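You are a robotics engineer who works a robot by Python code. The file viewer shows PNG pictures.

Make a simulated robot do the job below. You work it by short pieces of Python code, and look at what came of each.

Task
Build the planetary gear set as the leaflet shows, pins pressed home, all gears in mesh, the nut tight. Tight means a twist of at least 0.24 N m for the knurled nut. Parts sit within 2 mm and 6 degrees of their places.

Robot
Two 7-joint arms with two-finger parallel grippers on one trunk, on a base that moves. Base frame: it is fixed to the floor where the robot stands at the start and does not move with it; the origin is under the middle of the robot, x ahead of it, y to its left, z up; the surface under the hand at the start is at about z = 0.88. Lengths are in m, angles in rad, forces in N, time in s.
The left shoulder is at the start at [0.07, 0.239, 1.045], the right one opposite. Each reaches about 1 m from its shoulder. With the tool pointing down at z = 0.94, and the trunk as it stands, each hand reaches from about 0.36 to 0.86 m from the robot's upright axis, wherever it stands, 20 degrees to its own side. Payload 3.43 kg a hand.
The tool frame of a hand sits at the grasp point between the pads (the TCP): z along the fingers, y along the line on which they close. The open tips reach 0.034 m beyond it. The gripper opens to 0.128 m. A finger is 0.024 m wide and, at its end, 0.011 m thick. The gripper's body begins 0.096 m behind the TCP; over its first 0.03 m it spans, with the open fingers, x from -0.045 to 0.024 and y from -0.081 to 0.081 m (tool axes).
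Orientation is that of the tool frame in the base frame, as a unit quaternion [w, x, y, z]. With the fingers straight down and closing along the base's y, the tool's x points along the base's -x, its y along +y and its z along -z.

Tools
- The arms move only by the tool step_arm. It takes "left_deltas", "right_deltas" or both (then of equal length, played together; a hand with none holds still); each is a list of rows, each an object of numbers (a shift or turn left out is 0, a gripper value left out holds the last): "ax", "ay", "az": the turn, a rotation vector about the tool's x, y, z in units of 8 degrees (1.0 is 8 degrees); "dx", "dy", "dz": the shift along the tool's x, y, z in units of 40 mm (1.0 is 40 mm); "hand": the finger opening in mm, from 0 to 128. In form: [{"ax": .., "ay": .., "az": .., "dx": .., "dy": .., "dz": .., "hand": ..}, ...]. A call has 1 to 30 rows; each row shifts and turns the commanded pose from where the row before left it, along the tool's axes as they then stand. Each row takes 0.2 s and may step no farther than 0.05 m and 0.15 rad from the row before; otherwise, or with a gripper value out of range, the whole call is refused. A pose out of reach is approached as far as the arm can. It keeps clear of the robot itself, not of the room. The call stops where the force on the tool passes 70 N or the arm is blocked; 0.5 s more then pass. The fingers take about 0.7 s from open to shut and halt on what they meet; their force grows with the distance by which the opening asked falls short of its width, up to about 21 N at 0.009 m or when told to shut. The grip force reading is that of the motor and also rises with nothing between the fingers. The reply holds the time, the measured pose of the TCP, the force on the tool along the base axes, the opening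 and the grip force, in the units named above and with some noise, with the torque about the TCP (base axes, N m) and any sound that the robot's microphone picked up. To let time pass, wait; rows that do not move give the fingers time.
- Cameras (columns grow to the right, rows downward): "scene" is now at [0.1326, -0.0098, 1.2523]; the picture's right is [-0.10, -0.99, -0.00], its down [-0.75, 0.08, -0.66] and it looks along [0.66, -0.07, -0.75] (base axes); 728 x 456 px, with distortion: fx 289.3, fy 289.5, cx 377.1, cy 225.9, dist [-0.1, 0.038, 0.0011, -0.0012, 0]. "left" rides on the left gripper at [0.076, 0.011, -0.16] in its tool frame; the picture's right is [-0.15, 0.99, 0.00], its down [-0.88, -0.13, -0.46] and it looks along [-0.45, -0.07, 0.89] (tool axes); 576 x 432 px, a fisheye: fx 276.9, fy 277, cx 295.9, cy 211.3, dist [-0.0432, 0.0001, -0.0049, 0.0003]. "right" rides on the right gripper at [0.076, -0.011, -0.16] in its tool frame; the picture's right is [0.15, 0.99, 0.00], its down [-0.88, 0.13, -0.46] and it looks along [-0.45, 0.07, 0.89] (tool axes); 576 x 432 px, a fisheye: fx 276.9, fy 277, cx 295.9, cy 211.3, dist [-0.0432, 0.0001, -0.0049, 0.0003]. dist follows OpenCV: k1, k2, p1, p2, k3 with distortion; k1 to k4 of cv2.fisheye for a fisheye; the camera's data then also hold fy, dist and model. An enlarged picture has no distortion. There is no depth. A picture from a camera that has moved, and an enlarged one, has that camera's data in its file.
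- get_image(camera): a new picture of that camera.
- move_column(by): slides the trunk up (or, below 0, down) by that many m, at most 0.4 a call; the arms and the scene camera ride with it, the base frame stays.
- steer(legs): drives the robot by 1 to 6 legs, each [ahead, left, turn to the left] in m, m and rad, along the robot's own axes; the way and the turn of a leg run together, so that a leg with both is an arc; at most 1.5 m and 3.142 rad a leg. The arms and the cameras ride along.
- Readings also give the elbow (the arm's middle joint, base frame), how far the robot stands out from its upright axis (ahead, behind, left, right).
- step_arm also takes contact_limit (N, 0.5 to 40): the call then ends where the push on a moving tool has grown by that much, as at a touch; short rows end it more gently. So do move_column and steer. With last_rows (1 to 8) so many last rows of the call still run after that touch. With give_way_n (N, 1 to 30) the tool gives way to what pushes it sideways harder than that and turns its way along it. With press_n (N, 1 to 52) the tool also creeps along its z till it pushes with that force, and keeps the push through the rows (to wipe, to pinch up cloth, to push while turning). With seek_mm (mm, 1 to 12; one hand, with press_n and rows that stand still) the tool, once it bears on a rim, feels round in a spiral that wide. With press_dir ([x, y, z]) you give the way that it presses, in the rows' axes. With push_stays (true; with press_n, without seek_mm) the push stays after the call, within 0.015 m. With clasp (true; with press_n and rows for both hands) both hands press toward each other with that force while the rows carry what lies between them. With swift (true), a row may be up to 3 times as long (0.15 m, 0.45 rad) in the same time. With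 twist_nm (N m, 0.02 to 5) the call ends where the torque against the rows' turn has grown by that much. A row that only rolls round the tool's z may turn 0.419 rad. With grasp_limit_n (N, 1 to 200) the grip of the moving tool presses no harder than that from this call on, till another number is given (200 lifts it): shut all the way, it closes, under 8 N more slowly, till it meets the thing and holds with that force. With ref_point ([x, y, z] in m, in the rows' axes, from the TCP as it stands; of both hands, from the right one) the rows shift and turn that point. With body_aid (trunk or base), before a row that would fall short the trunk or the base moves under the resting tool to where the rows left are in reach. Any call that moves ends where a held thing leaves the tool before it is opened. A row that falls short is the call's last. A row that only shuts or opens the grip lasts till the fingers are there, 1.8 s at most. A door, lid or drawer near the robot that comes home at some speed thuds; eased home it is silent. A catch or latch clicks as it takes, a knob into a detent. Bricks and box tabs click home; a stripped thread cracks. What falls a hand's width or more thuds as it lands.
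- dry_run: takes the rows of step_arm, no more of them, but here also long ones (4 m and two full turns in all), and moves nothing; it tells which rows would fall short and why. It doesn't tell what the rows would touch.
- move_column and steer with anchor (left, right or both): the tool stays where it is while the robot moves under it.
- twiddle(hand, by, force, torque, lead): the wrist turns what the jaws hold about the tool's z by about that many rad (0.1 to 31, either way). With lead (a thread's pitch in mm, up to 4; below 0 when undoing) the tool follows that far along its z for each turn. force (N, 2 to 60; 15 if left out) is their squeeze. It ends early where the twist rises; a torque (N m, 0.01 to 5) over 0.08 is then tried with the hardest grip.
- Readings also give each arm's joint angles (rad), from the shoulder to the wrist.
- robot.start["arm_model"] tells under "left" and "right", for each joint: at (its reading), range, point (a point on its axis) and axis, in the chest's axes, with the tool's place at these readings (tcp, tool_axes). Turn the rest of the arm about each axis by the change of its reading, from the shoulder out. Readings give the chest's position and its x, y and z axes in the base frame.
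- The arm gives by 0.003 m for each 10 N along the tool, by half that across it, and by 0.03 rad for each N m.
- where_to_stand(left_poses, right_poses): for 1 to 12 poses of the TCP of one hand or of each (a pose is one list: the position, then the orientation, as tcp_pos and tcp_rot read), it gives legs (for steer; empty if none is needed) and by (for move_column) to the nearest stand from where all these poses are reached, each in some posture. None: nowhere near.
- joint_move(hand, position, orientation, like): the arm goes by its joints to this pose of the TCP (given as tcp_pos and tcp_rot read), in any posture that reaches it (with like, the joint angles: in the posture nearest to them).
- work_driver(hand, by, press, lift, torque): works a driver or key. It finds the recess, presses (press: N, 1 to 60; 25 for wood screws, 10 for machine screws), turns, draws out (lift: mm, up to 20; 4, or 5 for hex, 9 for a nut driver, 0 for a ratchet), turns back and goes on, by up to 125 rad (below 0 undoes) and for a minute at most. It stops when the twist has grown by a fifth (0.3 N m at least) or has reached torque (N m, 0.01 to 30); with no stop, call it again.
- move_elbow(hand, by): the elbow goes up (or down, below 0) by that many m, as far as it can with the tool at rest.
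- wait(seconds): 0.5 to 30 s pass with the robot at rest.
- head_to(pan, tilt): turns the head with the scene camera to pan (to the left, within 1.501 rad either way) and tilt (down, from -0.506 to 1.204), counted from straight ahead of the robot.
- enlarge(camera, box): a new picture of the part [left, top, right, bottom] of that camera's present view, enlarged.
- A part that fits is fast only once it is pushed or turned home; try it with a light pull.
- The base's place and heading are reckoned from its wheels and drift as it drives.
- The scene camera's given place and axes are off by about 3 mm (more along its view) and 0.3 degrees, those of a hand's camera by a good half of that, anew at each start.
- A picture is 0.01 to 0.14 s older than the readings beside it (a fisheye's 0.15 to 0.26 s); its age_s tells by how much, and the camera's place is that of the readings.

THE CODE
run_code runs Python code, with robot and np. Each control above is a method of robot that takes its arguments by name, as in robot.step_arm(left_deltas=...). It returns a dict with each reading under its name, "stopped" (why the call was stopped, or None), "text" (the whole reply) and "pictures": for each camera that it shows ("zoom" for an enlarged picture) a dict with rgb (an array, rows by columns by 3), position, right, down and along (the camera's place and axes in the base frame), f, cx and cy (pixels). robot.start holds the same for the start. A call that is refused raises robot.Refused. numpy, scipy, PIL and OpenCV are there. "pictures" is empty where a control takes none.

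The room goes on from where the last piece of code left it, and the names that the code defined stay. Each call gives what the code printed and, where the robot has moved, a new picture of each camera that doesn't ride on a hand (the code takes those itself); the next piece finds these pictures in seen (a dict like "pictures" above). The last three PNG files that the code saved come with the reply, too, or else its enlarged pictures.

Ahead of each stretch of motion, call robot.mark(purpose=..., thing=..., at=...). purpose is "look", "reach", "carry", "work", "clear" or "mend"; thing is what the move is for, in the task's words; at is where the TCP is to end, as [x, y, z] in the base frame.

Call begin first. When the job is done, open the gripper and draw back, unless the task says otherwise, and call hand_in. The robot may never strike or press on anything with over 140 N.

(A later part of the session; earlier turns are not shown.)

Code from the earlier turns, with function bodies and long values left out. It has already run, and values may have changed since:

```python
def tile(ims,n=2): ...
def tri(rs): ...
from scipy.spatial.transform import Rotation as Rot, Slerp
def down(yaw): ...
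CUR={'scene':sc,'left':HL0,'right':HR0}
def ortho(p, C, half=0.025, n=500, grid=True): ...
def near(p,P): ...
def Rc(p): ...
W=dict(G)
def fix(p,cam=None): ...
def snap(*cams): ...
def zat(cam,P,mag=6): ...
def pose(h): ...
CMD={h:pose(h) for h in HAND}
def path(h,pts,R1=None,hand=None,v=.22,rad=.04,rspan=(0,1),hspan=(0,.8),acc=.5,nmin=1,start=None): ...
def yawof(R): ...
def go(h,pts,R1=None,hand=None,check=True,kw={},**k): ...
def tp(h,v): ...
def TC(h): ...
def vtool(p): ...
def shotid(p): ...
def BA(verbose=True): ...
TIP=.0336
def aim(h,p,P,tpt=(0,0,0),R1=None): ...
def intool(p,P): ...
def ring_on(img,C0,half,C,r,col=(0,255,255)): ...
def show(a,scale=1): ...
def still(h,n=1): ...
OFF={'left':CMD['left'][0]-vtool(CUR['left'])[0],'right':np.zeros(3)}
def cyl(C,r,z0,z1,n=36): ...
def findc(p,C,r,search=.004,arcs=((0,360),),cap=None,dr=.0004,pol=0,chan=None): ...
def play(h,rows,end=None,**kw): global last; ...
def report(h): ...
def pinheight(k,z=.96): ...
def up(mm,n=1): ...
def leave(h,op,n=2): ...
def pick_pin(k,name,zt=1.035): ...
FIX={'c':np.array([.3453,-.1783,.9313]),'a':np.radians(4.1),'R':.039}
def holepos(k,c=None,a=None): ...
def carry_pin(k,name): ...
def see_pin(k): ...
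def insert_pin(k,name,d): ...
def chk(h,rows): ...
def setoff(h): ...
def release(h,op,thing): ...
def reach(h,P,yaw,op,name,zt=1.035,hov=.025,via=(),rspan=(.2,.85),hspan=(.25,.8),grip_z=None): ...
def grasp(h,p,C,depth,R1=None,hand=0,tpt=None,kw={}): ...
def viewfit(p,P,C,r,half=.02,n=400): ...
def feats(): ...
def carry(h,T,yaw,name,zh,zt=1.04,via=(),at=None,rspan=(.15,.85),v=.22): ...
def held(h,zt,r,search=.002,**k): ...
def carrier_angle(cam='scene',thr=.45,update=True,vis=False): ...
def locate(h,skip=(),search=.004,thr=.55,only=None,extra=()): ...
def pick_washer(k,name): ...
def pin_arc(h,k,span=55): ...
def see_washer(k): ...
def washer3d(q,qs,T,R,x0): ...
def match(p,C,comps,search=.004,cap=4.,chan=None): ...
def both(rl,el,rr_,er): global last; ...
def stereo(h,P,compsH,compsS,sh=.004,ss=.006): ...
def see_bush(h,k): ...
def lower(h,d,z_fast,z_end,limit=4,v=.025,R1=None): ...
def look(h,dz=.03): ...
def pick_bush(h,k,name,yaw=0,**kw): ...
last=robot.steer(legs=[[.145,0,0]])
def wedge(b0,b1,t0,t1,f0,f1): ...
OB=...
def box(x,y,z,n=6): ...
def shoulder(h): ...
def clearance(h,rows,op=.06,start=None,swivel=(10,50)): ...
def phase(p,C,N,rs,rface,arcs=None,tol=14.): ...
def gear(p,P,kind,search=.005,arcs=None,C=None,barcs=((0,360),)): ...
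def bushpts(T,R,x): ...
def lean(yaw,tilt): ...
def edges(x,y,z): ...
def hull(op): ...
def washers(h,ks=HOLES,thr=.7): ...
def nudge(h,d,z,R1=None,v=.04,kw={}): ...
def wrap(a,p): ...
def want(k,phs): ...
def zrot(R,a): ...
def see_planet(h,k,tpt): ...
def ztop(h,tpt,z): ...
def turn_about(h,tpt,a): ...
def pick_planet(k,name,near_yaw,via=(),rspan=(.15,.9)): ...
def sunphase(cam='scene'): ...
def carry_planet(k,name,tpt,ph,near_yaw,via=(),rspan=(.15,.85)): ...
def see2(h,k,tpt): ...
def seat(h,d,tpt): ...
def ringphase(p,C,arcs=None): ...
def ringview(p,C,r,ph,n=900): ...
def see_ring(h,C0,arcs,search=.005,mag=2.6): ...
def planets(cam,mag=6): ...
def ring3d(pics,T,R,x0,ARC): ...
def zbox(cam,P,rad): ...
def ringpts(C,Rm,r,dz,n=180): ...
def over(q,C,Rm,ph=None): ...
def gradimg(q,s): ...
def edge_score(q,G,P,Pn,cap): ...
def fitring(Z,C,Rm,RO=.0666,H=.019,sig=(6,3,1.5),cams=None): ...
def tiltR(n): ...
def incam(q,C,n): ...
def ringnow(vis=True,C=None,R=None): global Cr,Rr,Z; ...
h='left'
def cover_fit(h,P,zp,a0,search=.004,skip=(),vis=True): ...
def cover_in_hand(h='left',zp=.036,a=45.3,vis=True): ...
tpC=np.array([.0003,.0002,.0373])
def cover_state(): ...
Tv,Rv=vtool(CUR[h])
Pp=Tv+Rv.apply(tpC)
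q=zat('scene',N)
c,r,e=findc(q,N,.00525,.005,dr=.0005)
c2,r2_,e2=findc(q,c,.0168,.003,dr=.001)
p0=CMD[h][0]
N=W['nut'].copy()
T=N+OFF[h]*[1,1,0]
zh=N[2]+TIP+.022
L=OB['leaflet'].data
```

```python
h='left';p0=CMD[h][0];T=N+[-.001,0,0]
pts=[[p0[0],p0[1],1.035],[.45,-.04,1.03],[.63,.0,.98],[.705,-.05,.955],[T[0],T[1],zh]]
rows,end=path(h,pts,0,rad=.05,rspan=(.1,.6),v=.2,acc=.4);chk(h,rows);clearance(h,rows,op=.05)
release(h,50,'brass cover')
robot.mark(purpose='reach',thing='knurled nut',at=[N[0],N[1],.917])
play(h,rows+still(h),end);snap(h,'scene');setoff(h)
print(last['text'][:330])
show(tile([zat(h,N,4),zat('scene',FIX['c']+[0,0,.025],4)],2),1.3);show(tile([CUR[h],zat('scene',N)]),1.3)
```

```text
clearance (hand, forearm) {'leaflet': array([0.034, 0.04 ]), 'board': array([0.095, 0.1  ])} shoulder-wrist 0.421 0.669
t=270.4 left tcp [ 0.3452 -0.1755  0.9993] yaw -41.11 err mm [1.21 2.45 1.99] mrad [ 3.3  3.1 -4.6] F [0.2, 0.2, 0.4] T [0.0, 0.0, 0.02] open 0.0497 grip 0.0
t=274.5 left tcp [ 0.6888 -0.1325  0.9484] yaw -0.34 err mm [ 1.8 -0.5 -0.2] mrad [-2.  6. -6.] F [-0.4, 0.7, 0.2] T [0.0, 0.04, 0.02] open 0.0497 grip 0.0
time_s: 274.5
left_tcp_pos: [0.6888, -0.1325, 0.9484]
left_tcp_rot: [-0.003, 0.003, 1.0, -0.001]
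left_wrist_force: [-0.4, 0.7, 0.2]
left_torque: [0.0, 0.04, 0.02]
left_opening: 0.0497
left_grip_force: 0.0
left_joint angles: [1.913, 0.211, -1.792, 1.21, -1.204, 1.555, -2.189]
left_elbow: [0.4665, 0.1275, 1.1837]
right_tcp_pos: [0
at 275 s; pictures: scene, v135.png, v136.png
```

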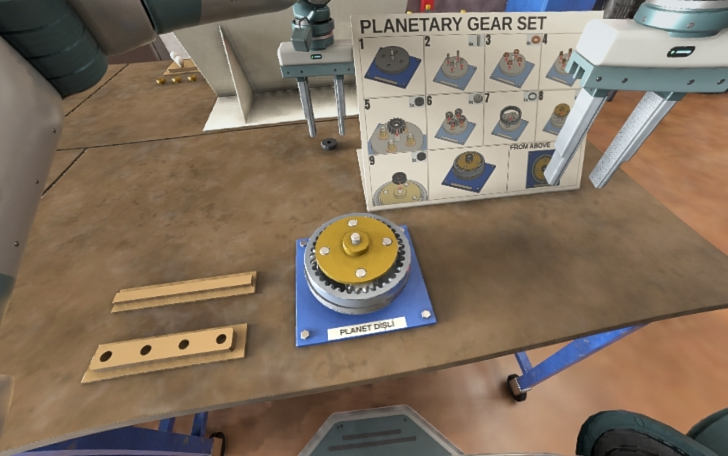

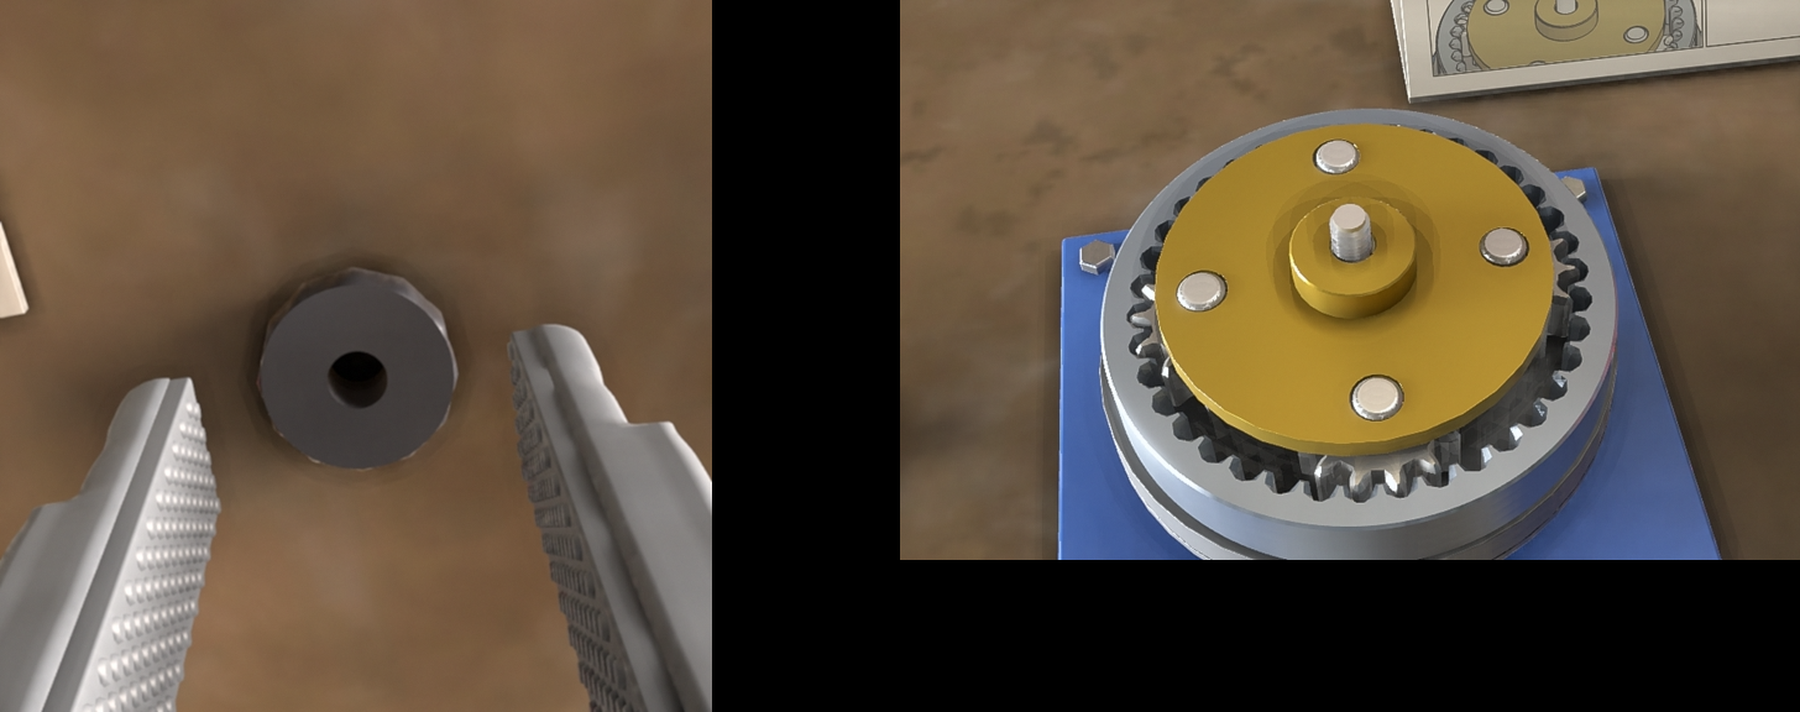

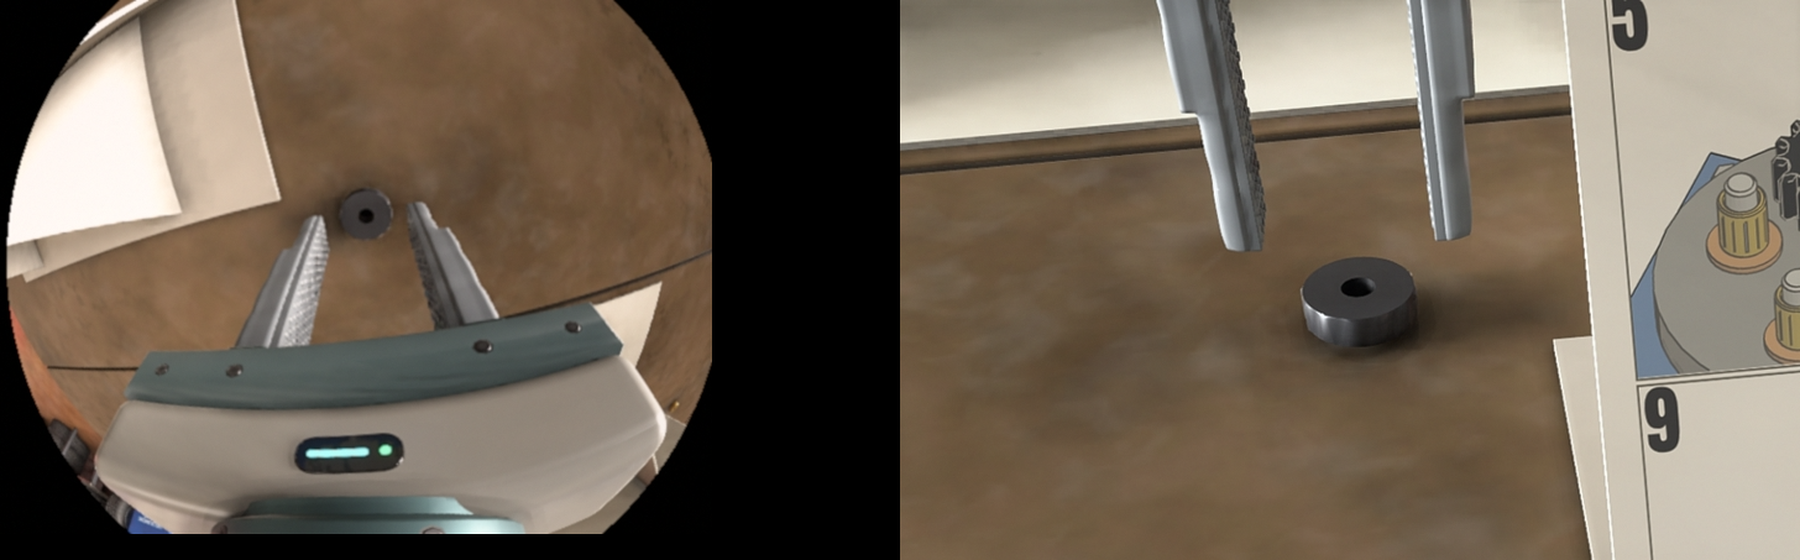

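```python
q=zat(h,N);c,r,e=findc(q,N,.0052,.004,dr=.0005,cap=2);s=zat('scene',N);c2,r2_,e2=findc(s,N,.0052,.006,dr=.0005,cap=2)
u=lambda v:v/np.linalg.norm(v);X,res=tri([(q['position'],u(c-q['position'])),(s['position'],u(c2-s['position']))]);print(c,r,e,c2,r2_,e2,X,res)
q4=zat(h,N,4.5);c3,r3_,e3_=findc(q4,c,.0172,.001,dr=.001,cap=2);print(c3,r3_,e3_)
im=ortho(q4,c,.024,900);im=np.clip((im/255.)**.7*330,0,255).astype(np.uint8)
im2=ortho(s,c2,.03,900);im2=np.clip((im2/255.)**.7*330,0,255).astype(np.uint8)
show(tile([im,im2]));print(vtool(CUR[h])[0])
xs,ims=cover_fit('scene',FIX['c'],.9595,4.5,search=.002)
Pt=np.array([*FIX['c'][:2],.9814]);sp=zat('scene',Pt);show(sp,2)
```

```text
[ 0.6888 -0.1317  0.893 ] 0.0052 0.752257236128339 [ 0.6891 -0.1322  0.893 ] 0.005366666666666666 0.6564694845752168 [ 0.6888 -0.1319  0.8932] [np.float64(0.26), np.float64(0.26)]
[ 0.6889 -0.132   0.893 ] 0.0172 0.6446480660685455
[ 0.689  -0.1313  0.9482]
   0 [ 0.3855 -0.1744  0.9595] 6.4 0.67
   1 [ 0.3435 -0.1385  0.9595] 6.33 0.76
   2 [ 0.3074 -0.1805  0.9595] 6.53 0.76
   3 [ 0.3497 -0.2166  0.9595] 6.53 0.73
  centre [ 0.3465 -0.1775] angle 4.48 R 39.17 [ 0.08 -0.04 -0.05  0.05  0.06 -0.08 -0.09  0.07]
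at 275 s; pictures: v137.png, v138.png
```

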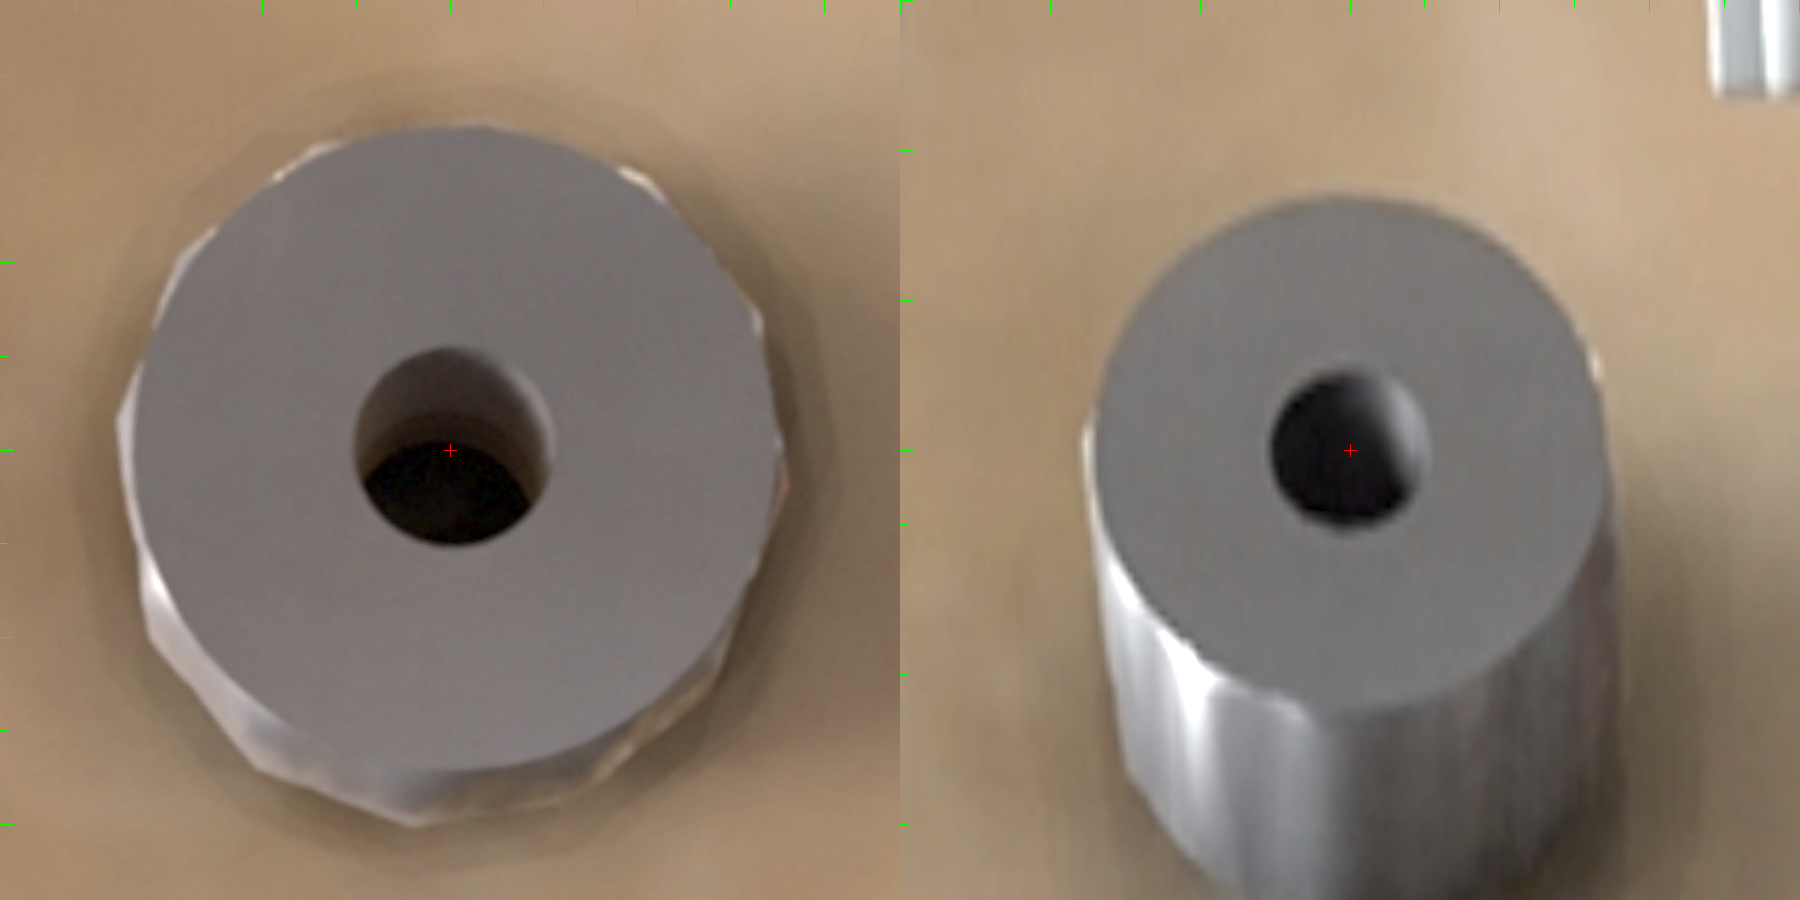

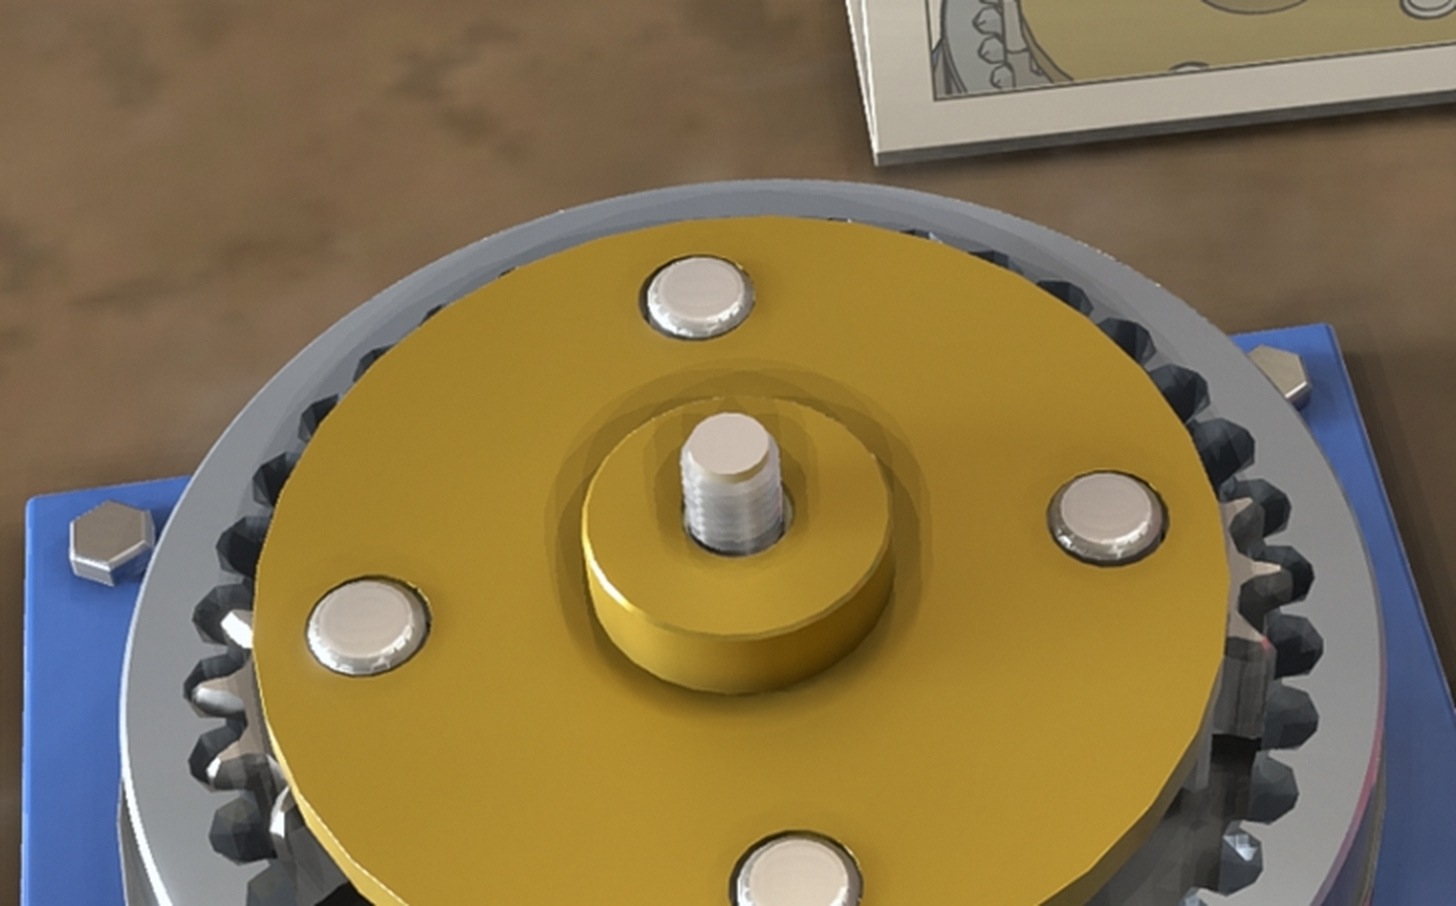

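```python
Nc=np.array([.6889,-.1319,.8931])
grasp(h,CUR[h],Nc,.0098,R1=8.5)
Tv,Rv=vtool(CUR[h]);print(Tv,yawof(Rv));zt=(Tv[2]-Nc[2])
C,rr,q,Pt=held(h,zt,.0053,search=.003,cap=2)
show(tile([zat(h,Pt,4),viewfit(q,Pt,C,rr,.024,576),zat('scene',Pt)],3),1.1)
```

```text
t=276.5 left tcp [ 0.6869 -0.1316  0.9165] yaw 8.38 err mm [-0.12  0.9  -0.8 ] mrad [-0.3  4.  -2.2] F [0.4, 0.1, -0.2] T [0.03, 0.0, 0.02] open 0.0351 grip 21.0
[ 0.688  -0.1325  0.9165] 8.552308847981429
held [ 0.689  -0.1323  0.8931] 5.3 0.63 [-0.0011  0.      0.0233]
at 277 s; pictures: scene, v139.png
```

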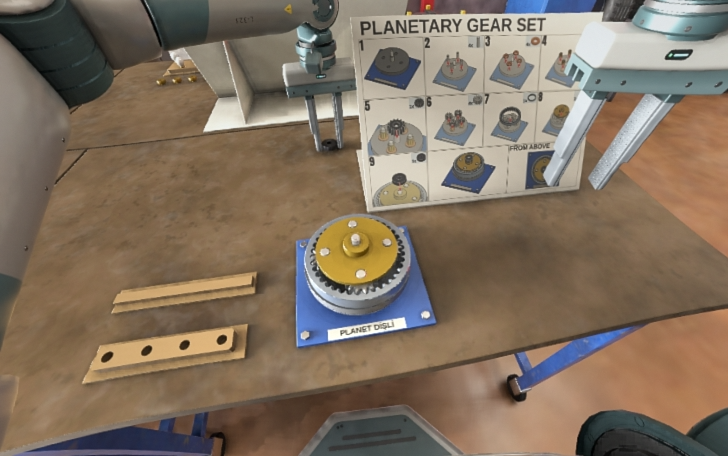

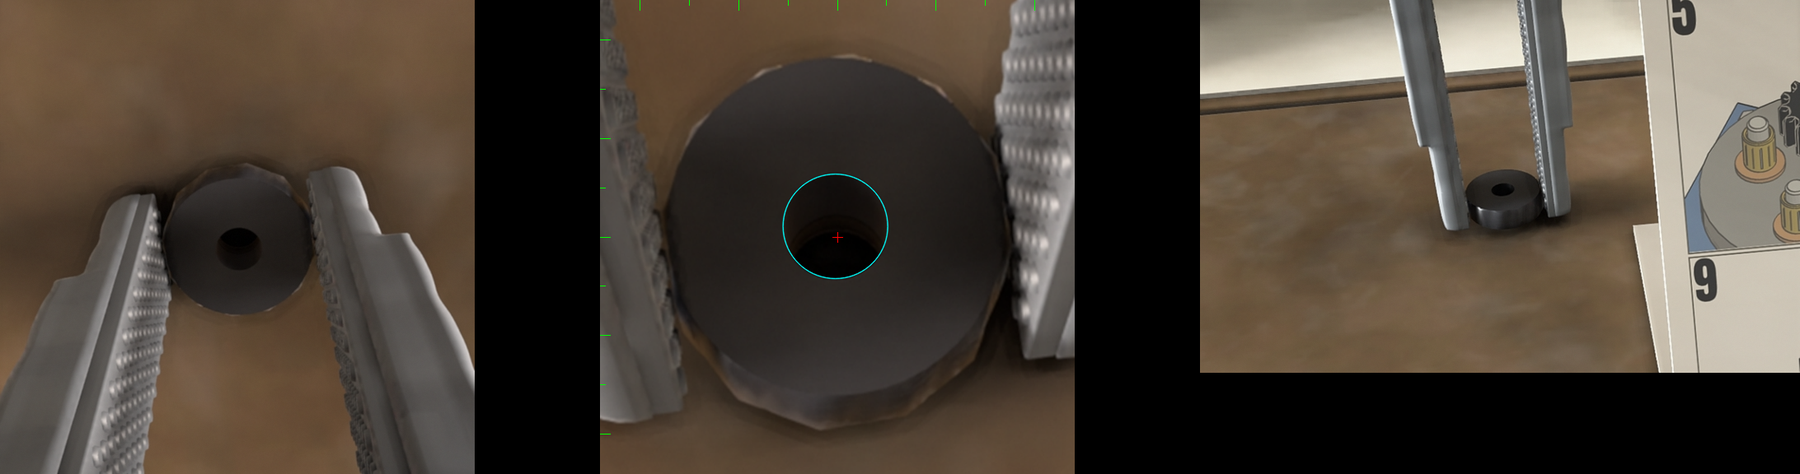

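```python
tpN=np.array([-.0011,0,.0233]);yaw=55;POST=np.array([.3459,-.1768,.9814])
T=POST-down(yaw).apply(tpN)*[1,1,0]+[-.0012,-.0012,0];p0=CMD[h][0]
pts=[[p0[0],p0[1],.945],[.705,-.05,.955],[.63,.0,.98],[.45,-.05,1.04],[T[0],T[1],1.045],[T[0],T[1],1.026]]
rows,end=path(h,pts,yaw,rad=.045,rspan=(.42,.92),v=.2,acc=.4);print(len(rows));chk(h,rows);clearance(h,rows,op=.036)
p,R=CMD[h];dm=9
for r in rows:
    p=p+R.apply([r.get(k,0)*.04 for k in ('dx','dy','dz')]);R=R*Rot.from_rotvec([r.get(k,0)*np.radians(8) for k in ('ax','ay','az')]);d=OB['leaflet'].query(p+R.apply(hull(.036)))[0].min();dm=min(dm,d);print(np.round(p,3),round(yawof(R)),round(d,3))
assert dm>.015
robot.mark(purpose='carry',thing='knurled nut',at=[POST[0],POST[1],1.016])
play(h,rows+still(h),end);snap(h,'scene','right')
Tv,Rv=vtool(CUR[h]);print(Tv,yawof(Rv),Rv.apply([0,0,1]));Pn=Tv+Rv.apply(tpN)
print(last['text'][:330])
show(tile([zbox(h,Pn-[0,0,.02],.055),zat('scene',Pn-[0,0,.015],5)],2),1.3);show(zat('right',Pn-[0,0,.015],4),1.3)
```

```text
17
clearance (hand, forearm) {'leaflet': array([0.023, 0.034]), 'board': array([0.094, 0.099])} shoulder-wrist 0.432 0.668
[ 0.687 -0.132  0.925] 8 0.023
[ 0.69  -0.12   0.942] 8 0.042
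[ 0.697 -0.086  0.951] 8 0.075
[ 0.691 -0.05   0.958] 8 0.098
[ 0.666 -0.024  0.968] 8 0.104
[ 0.632 -0.01   0.979] 8 0.11
[ 0.596 -0.01   0.991] 8 0.111
[ 0.561 -0.019  1.003] 11 0.108
[ 0.526 -0.029  1.015] 17 0.109
[ 0.491 -0.039  1.026] 24 0.117
[ 0.458 -0.053  1.036] 32 0.125
[ 0.428 -0.077  1.041] 40 0.124
[ 0.404 -0.106  1.042] 47 0.121
[ 0.38  -0.136  1.043] 53 0.126
[ 0.357 -0.163  1.043] 55 0.138
[ 0.344 -0.179  1.034] 55 0.143
[ 0.344 -0.179  1.026] 55 0.139
t=280.6 left tcp [ 0.3453 -0.1785  1.0277] yaw 54.93 err mm [1.23 0.4  1.7 ] mrad [-3.7  7.1 -1.3] F [-0.6, 0.0, -0.9] T [0.0, -0.01, 0.01] open 0.0351 grip 20.8
[ 0.3459 -0.1798  1.0262] 55.01753765634181 [-0.0087 -0.0028 -1.    ]
time_s: 280.6
left_tcp_pos: [0.3453, -0.1785, 1.0277]
left_tcp_rot: [-0.004, -0.461, 0.887, 0.0]
left_wrist_force: [-0.6, 0.0, -0.9]
left_torque: [0.0, -0.01, 0.01]
left_opening: 0.0351
left_grip_force: 20.8
left_joint angles: [2.419, 0.26, -1.77, 2.142, -0.815, 1.216, -0.529]
left_elbow: [0.3443, 0.1484, 1.3621]
right_tcp_pos:
at 281 s; pictures: scene, v140.png, v141.png
```

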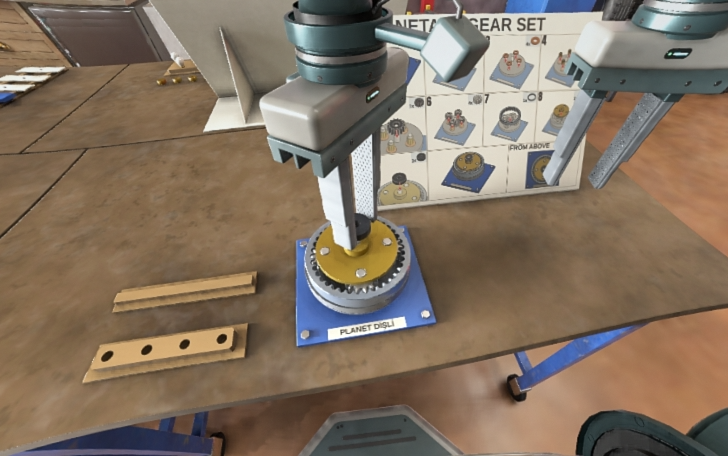

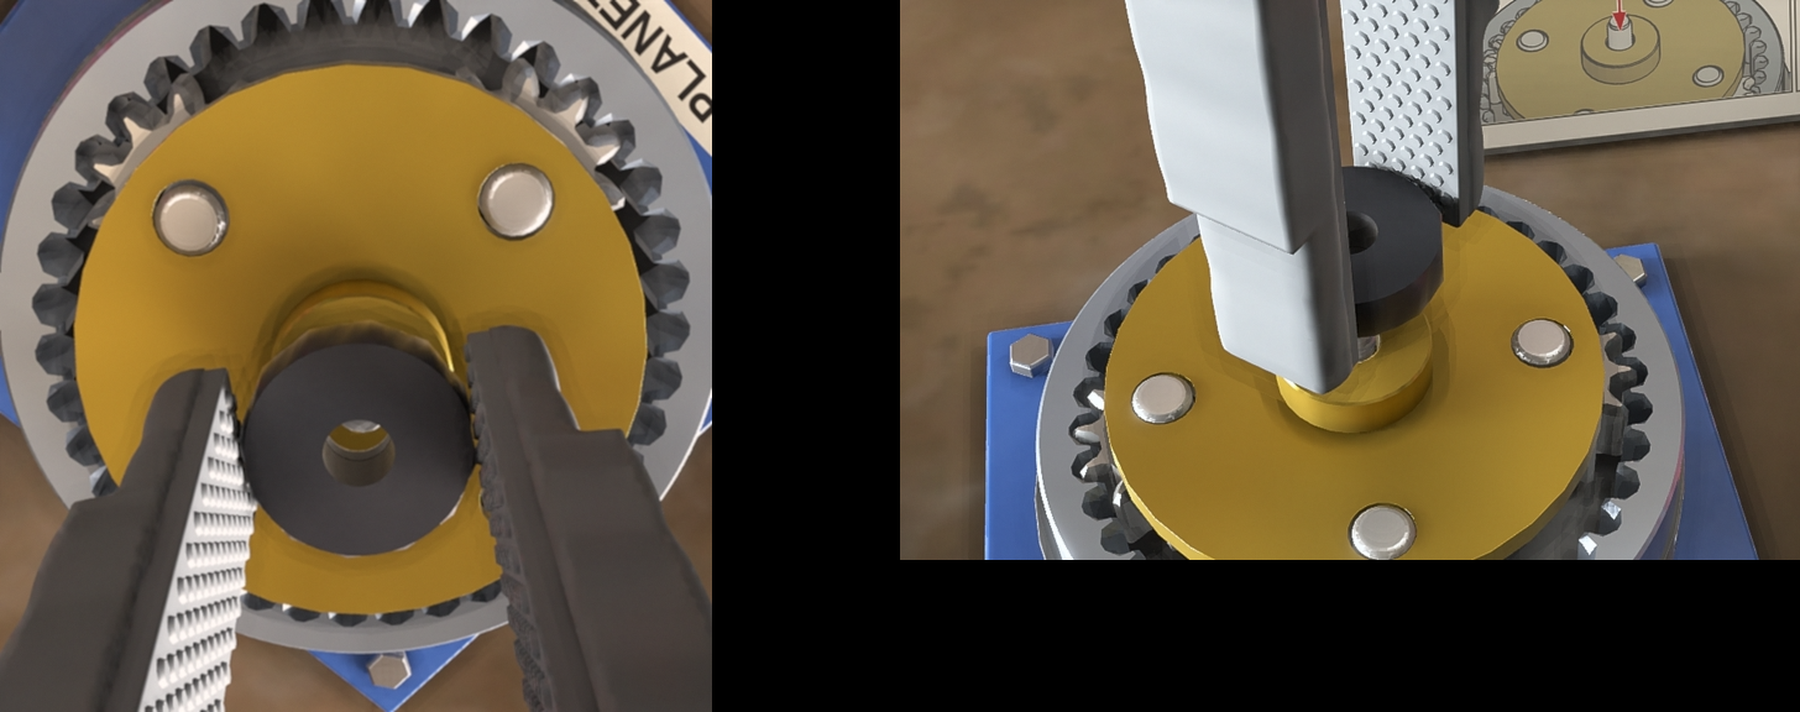

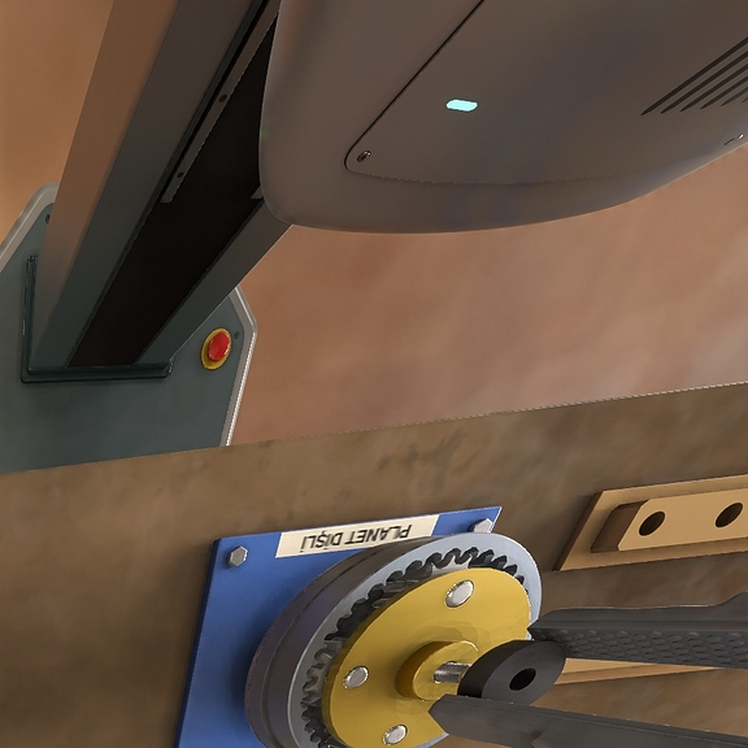

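```python
def nut_state(cams=('left','scene','right'),post=True):
    snap(*set(cams+('left',)));Tv,Rv=vtool(CUR['left']);Pn=Tv+Rv.apply(tpN);print('tcp',Tv,round(yawof(Rv),2),'nut',Pn);ims=[]
    for cam in cams:
        q=zat(cam,Pn);c,r,e=findc(q,Pn,.0053,.003,dr=.0002,cap=2);print(cam,'bore',c,round(r*1000,2),round(e,2),intool(CUR['left'],c) if cam=='left' else '')
        im=viewfit(q,Pn,c,r,.02,450);ims.append(np.clip((im/255.)**.7*300,0,255).astype(np.uint8))
    return ims,Pn
ims,Pn=nut_state()
print('hand');xh,i1=cover_fit('left',FIX['c'],.9600,4.5,search=.003,skip=(0,1))
print('scene');xs,i2=cover_fit('scene',FIX['c'],.9595,4.5,search=.003,skip=(0,))
print('right');xr,i3=cover_fit('right',FIX['c']+[0,.002,0],.9600,4.5,search=.004,skip=(1,))
Pt=POST.copy();q=zat('left',Pt);ims.append(ortho(q,Pt,.012,450))
show(tile(ims,4));show(tile(i1+i2+i3,4));show(zat('right',Pt,6),2)
```

```text
tcp [ 0.3459 -0.1798  1.0262] 55.02 nut [ 0.3464 -0.179   1.0029]
left bore [ 0.3463 -0.179   1.0029] 5.4 0.7 [-0.001   0.      0.0233]
scene bore [ 0.3461 -0.179   1.0029] 5.33 0.42 
right bore [ 0.345  -0.1757  1.0029] 5.4 0.64 
hand
   2 [ 0.3073 -0.1812  0.96  ] 6.2 0.72
   3 [ 0.3494 -0.2169  0.96  ] 6.53 0.68
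  centre [ 0.3462 -0.1781] angle 4.68 R 38.97 [ 0. -0.  0.  0.]
scene
   1 [ 0.3436 -0.1386  0.9595] 6.33 0.74
   2 [ 0.3077 -0.1806  0.9595] 6.33 0.69
   3 [ 0.3498 -0.2167  0.9595] 6.53 0.7
  centre [ 0.3467 -0.1776] angle 4.47 R 39.13 [ 0.08  0.02 -0.06 -0.1  -0.02  0.08]
right
   0 [ 0.3841 -0.171   0.96  ] 6.53 0.77
   2 [ 0.3058 -0.1773  0.96  ] 6.4 0.8
   3 [ 0.348  -0.2134  0.96  ] 6.47 0.74
  centre [ 0.3449 -0.1742] angle 4.58 R 39.31 [-0.02 -0.06 -0.06  0.02  0.08  0.04]
at 281 s; pictures: v142.png, v143.png, v144.png
```

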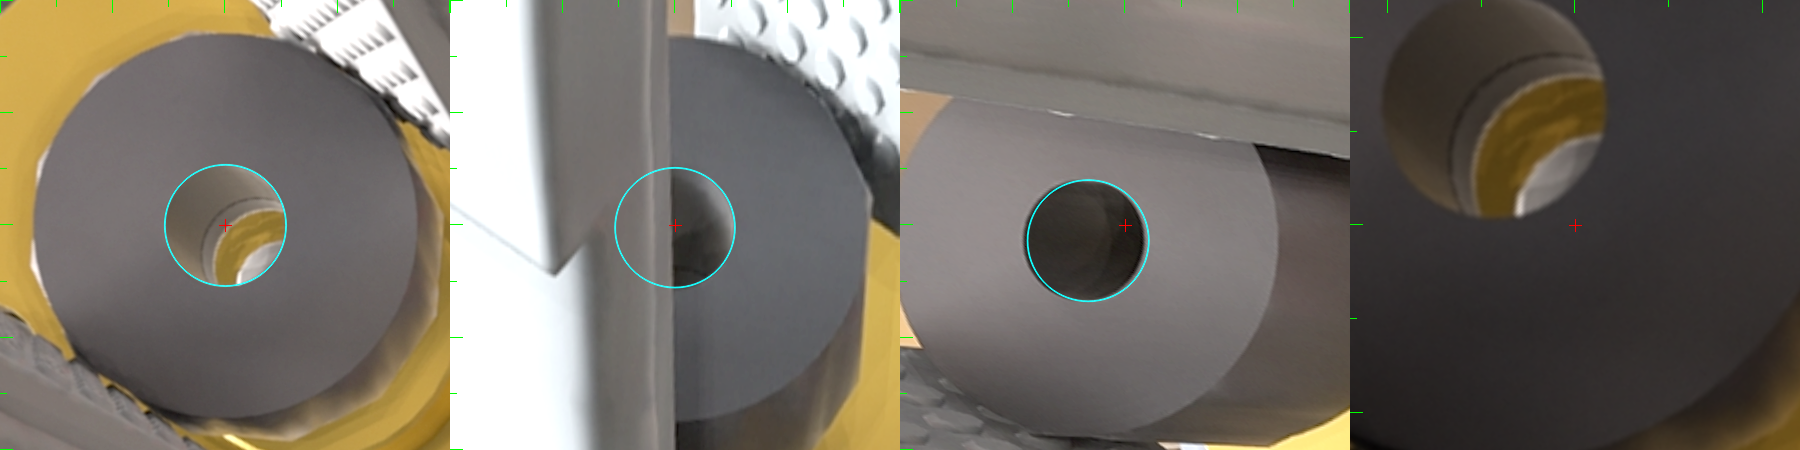

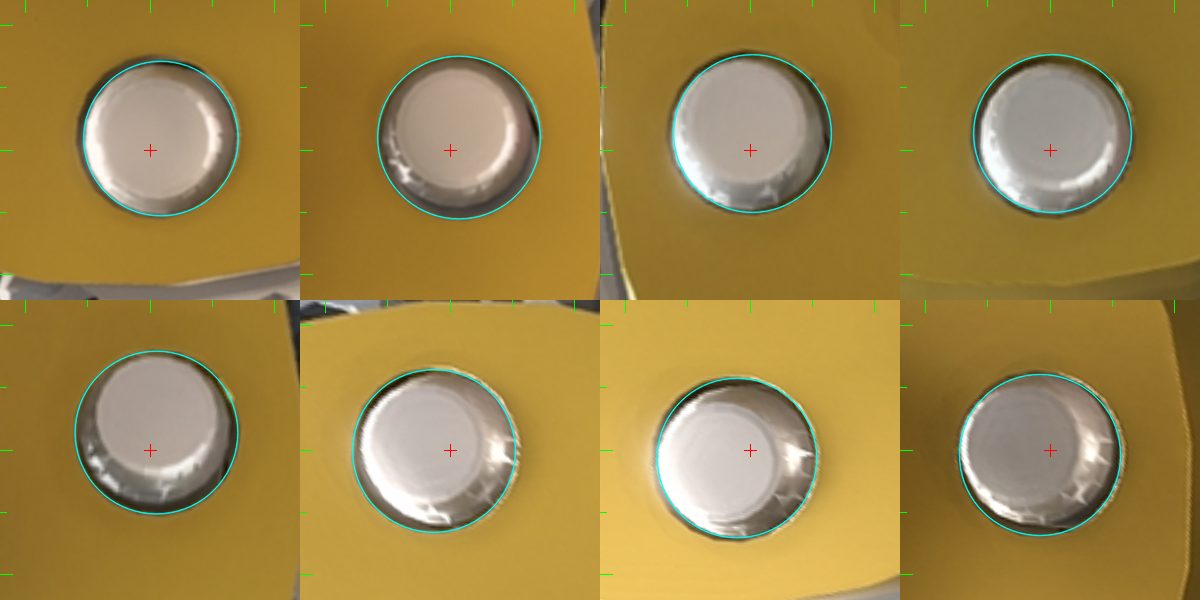

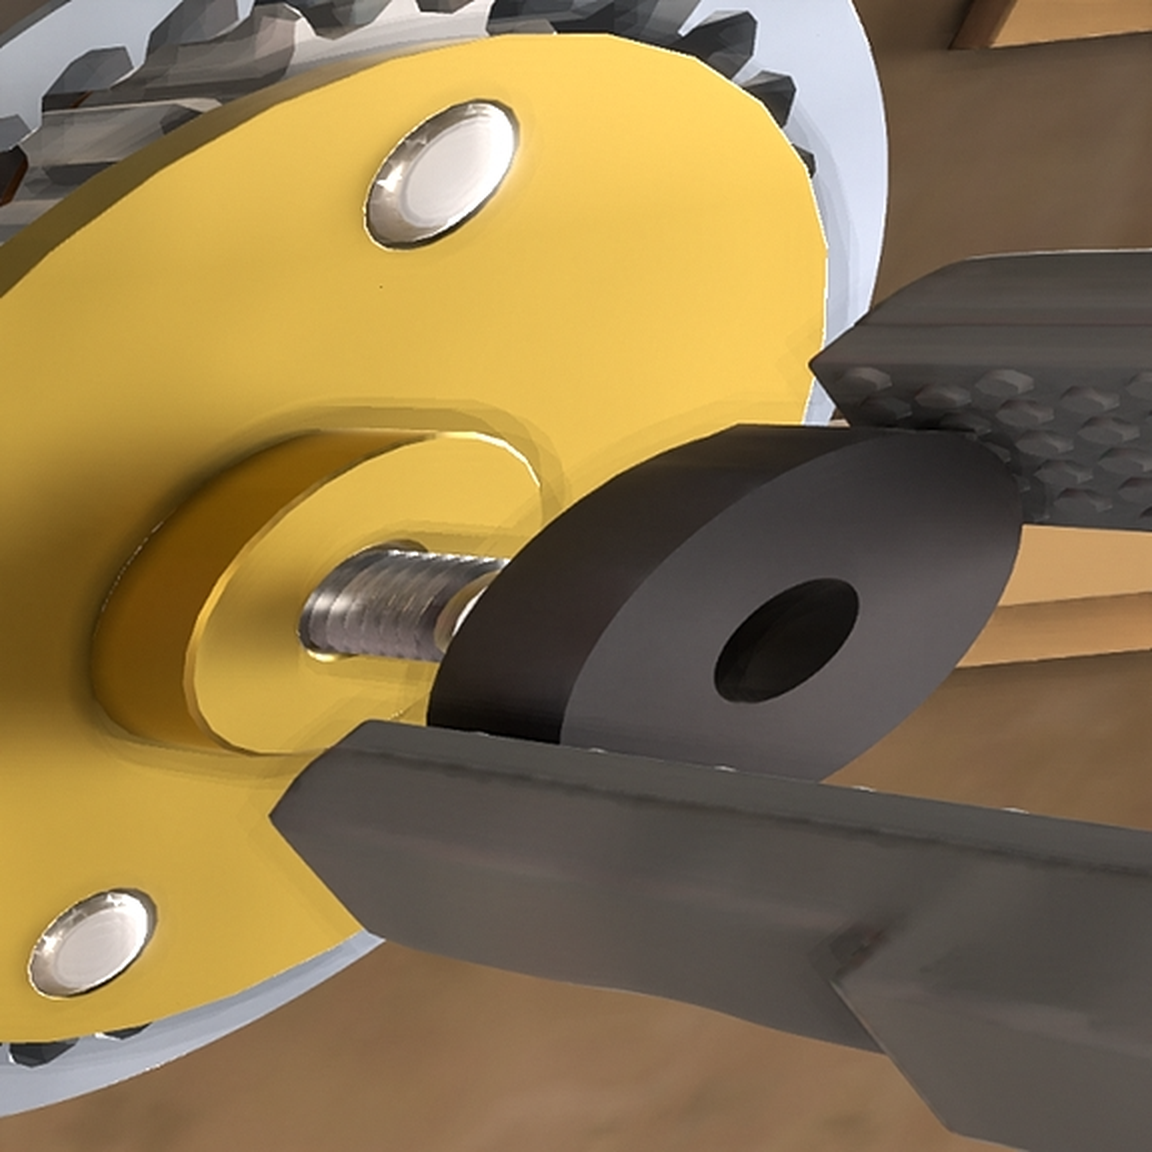

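```python
nudge(h,(0,.0014),1.0198,v=.03)
ims,Pn=nut_state()
q=zat('left',POST);c,r,e=findc(q,POST,.004,.003,dr=0,arcs=((-15,125),),cap=2);print('post',c,e);ims.append(viewfit(q,POST,c,[r,.005],.012,450))
print('hand');xh,i1=cover_fit('left',FIX['c'],.9600,4.5,search=.003,skip=(0,1))
show(tile(ims,4));show(zat('right',POST,6),1.5)
```

```text
t=281.3 left tcp [ 0.3452 -0.1759  1.0213] yaw 54.87 err mm [1.13 1.6  1.69] mrad [-0.9  1.8 -2.2] F [-0.1, 0.1, -1.2] T [-0.01, 0.0, 0.01] open 0.0351 grip 21.4
tcp [ 0.3461 -0.1763  1.0198] 54.89 nut [ 0.3467 -0.1754  0.9965]
left bore [ 0.3466 -0.1754  0.9965] 5.4 0.6 [-0.0011  0.      0.0233]
scene bore [ 0.3466 -0.1765  0.9965] 5.3 0.42 
right bore [ 0.3453 -0.1721  0.9965] 5.43 0.75 
post [ 0.3465 -0.1762  0.9814] 0.7304199858888796
hand
   2 [ 0.3077 -0.1798  0.96  ] 6.2 0.72
   3 [ 0.3494 -0.2152  0.96  ] 6.47 0.7
  centre [ 0.3462 -0.1767] angle 4.69 R 38.67 [ 0. -0.  0.  0.]
at 281 s; pictures: scene, v145.png, v146.png
```

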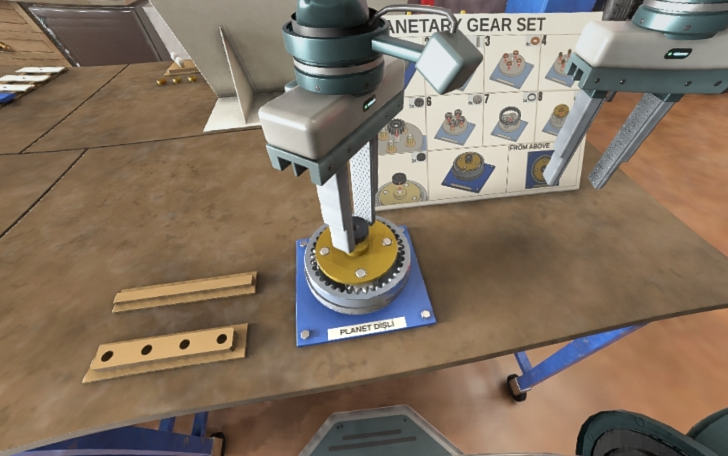

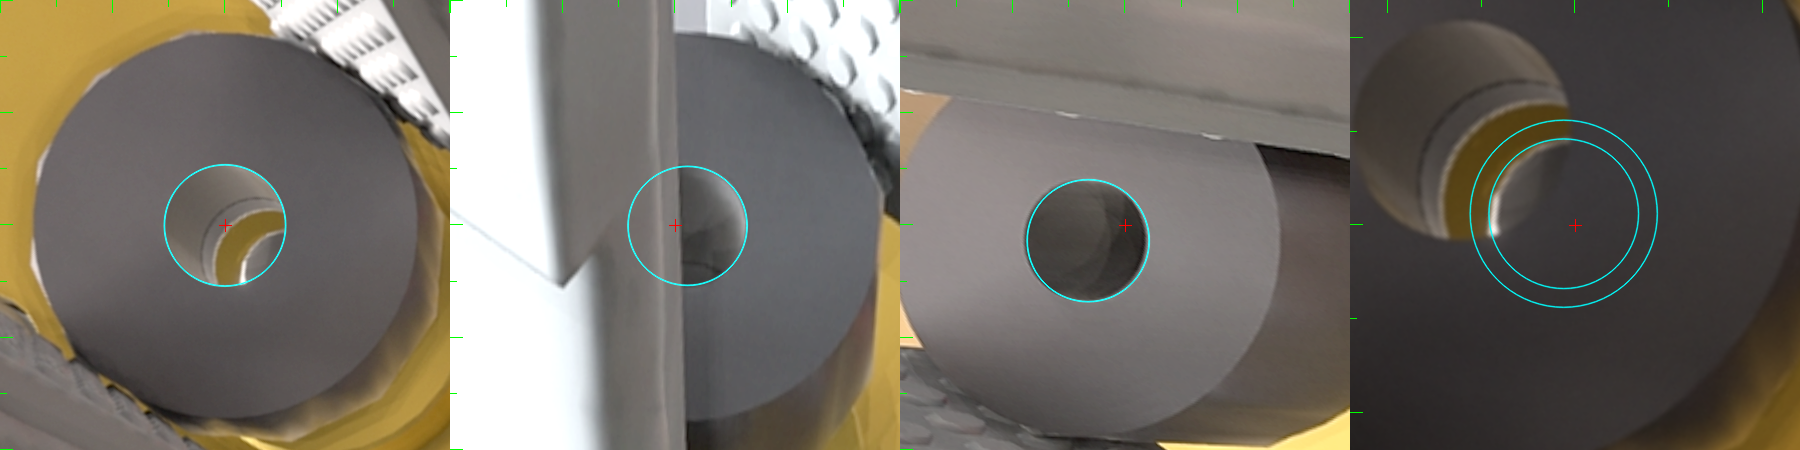

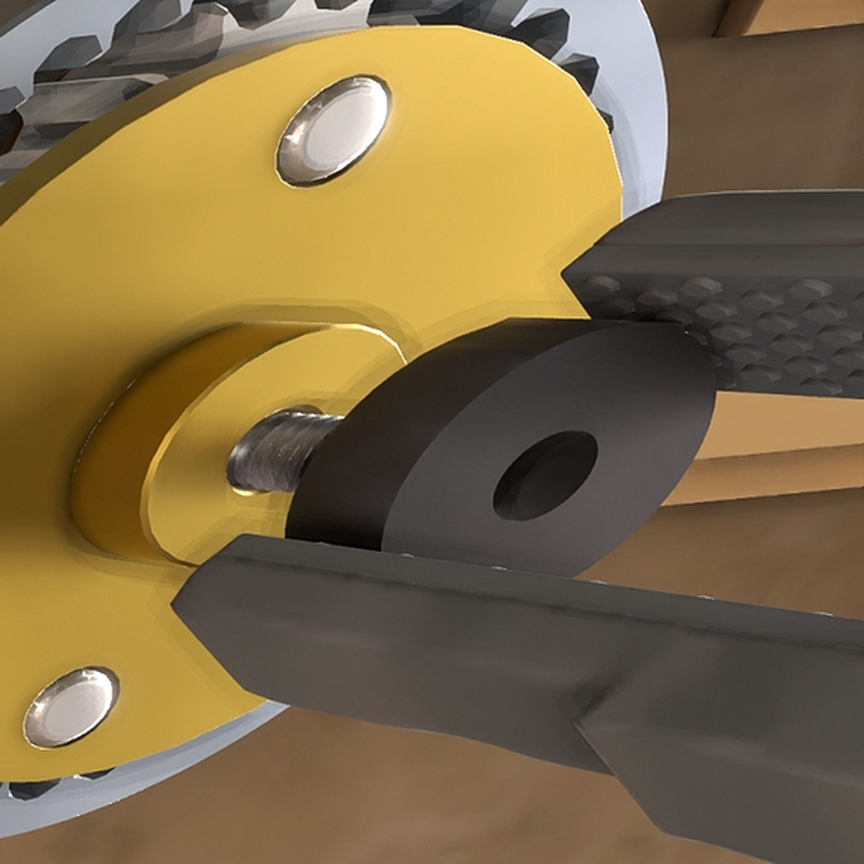

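```python
z=lower(h,(-.0003,-.0007),1.0190,1.008,limit=3.5,v=.012)
print(last['stopped'])
ims,Pn=nut_state()
q=zat('left',POST);c,r,e=findc(q,POST,.0046,.003,dr=0,arcs=((-15,125),),cap=2);print('post',c,e);ims.append(viewfit(q,POST,c,[r],.012,450))
show(tile(ims,4));show(zat('right',POST,6),1.5)
```

```text
t=282.9 left tcp [ 0.3453 -0.1775  1.0142] yaw 54.87 err mm [1.53 0.7  6.38] mrad [-0.9  1.8 -2.2] F [-0.2, 0.4, -0.9] T [-0.01, 0.04, -0.02] open 0.0351 grip 20.3
   > stopped in row 5 (left hand): the force on the tool changed by as much as was asked; the commanded pose now lies on the row's line, as far along as the tool got
z 1.0141
stopped in row 5 (left hand): the force on the tool changed by as much as was asked; the commanded pose now lies on the row's line, as far along as the tool got
tcp [ 0.345  -0.1777  1.0141] 55.01 nut [ 0.3456 -0.1769  0.9908]
left bore [ 0.3455 -0.177   0.9908] 5.4 0.59 [-0.001   0.      0.0233]
scene bore [ 0.3459 -0.1774  0.9908] 5.2 0.43 
right bore [ 0.3453 -0.1738  0.9908] 5.37 0.79 
post [ 0.3449 -0.1773  0.9814] 0.7129868975404053
at 283 s; pictures: scene, v147.png, v148.png
```

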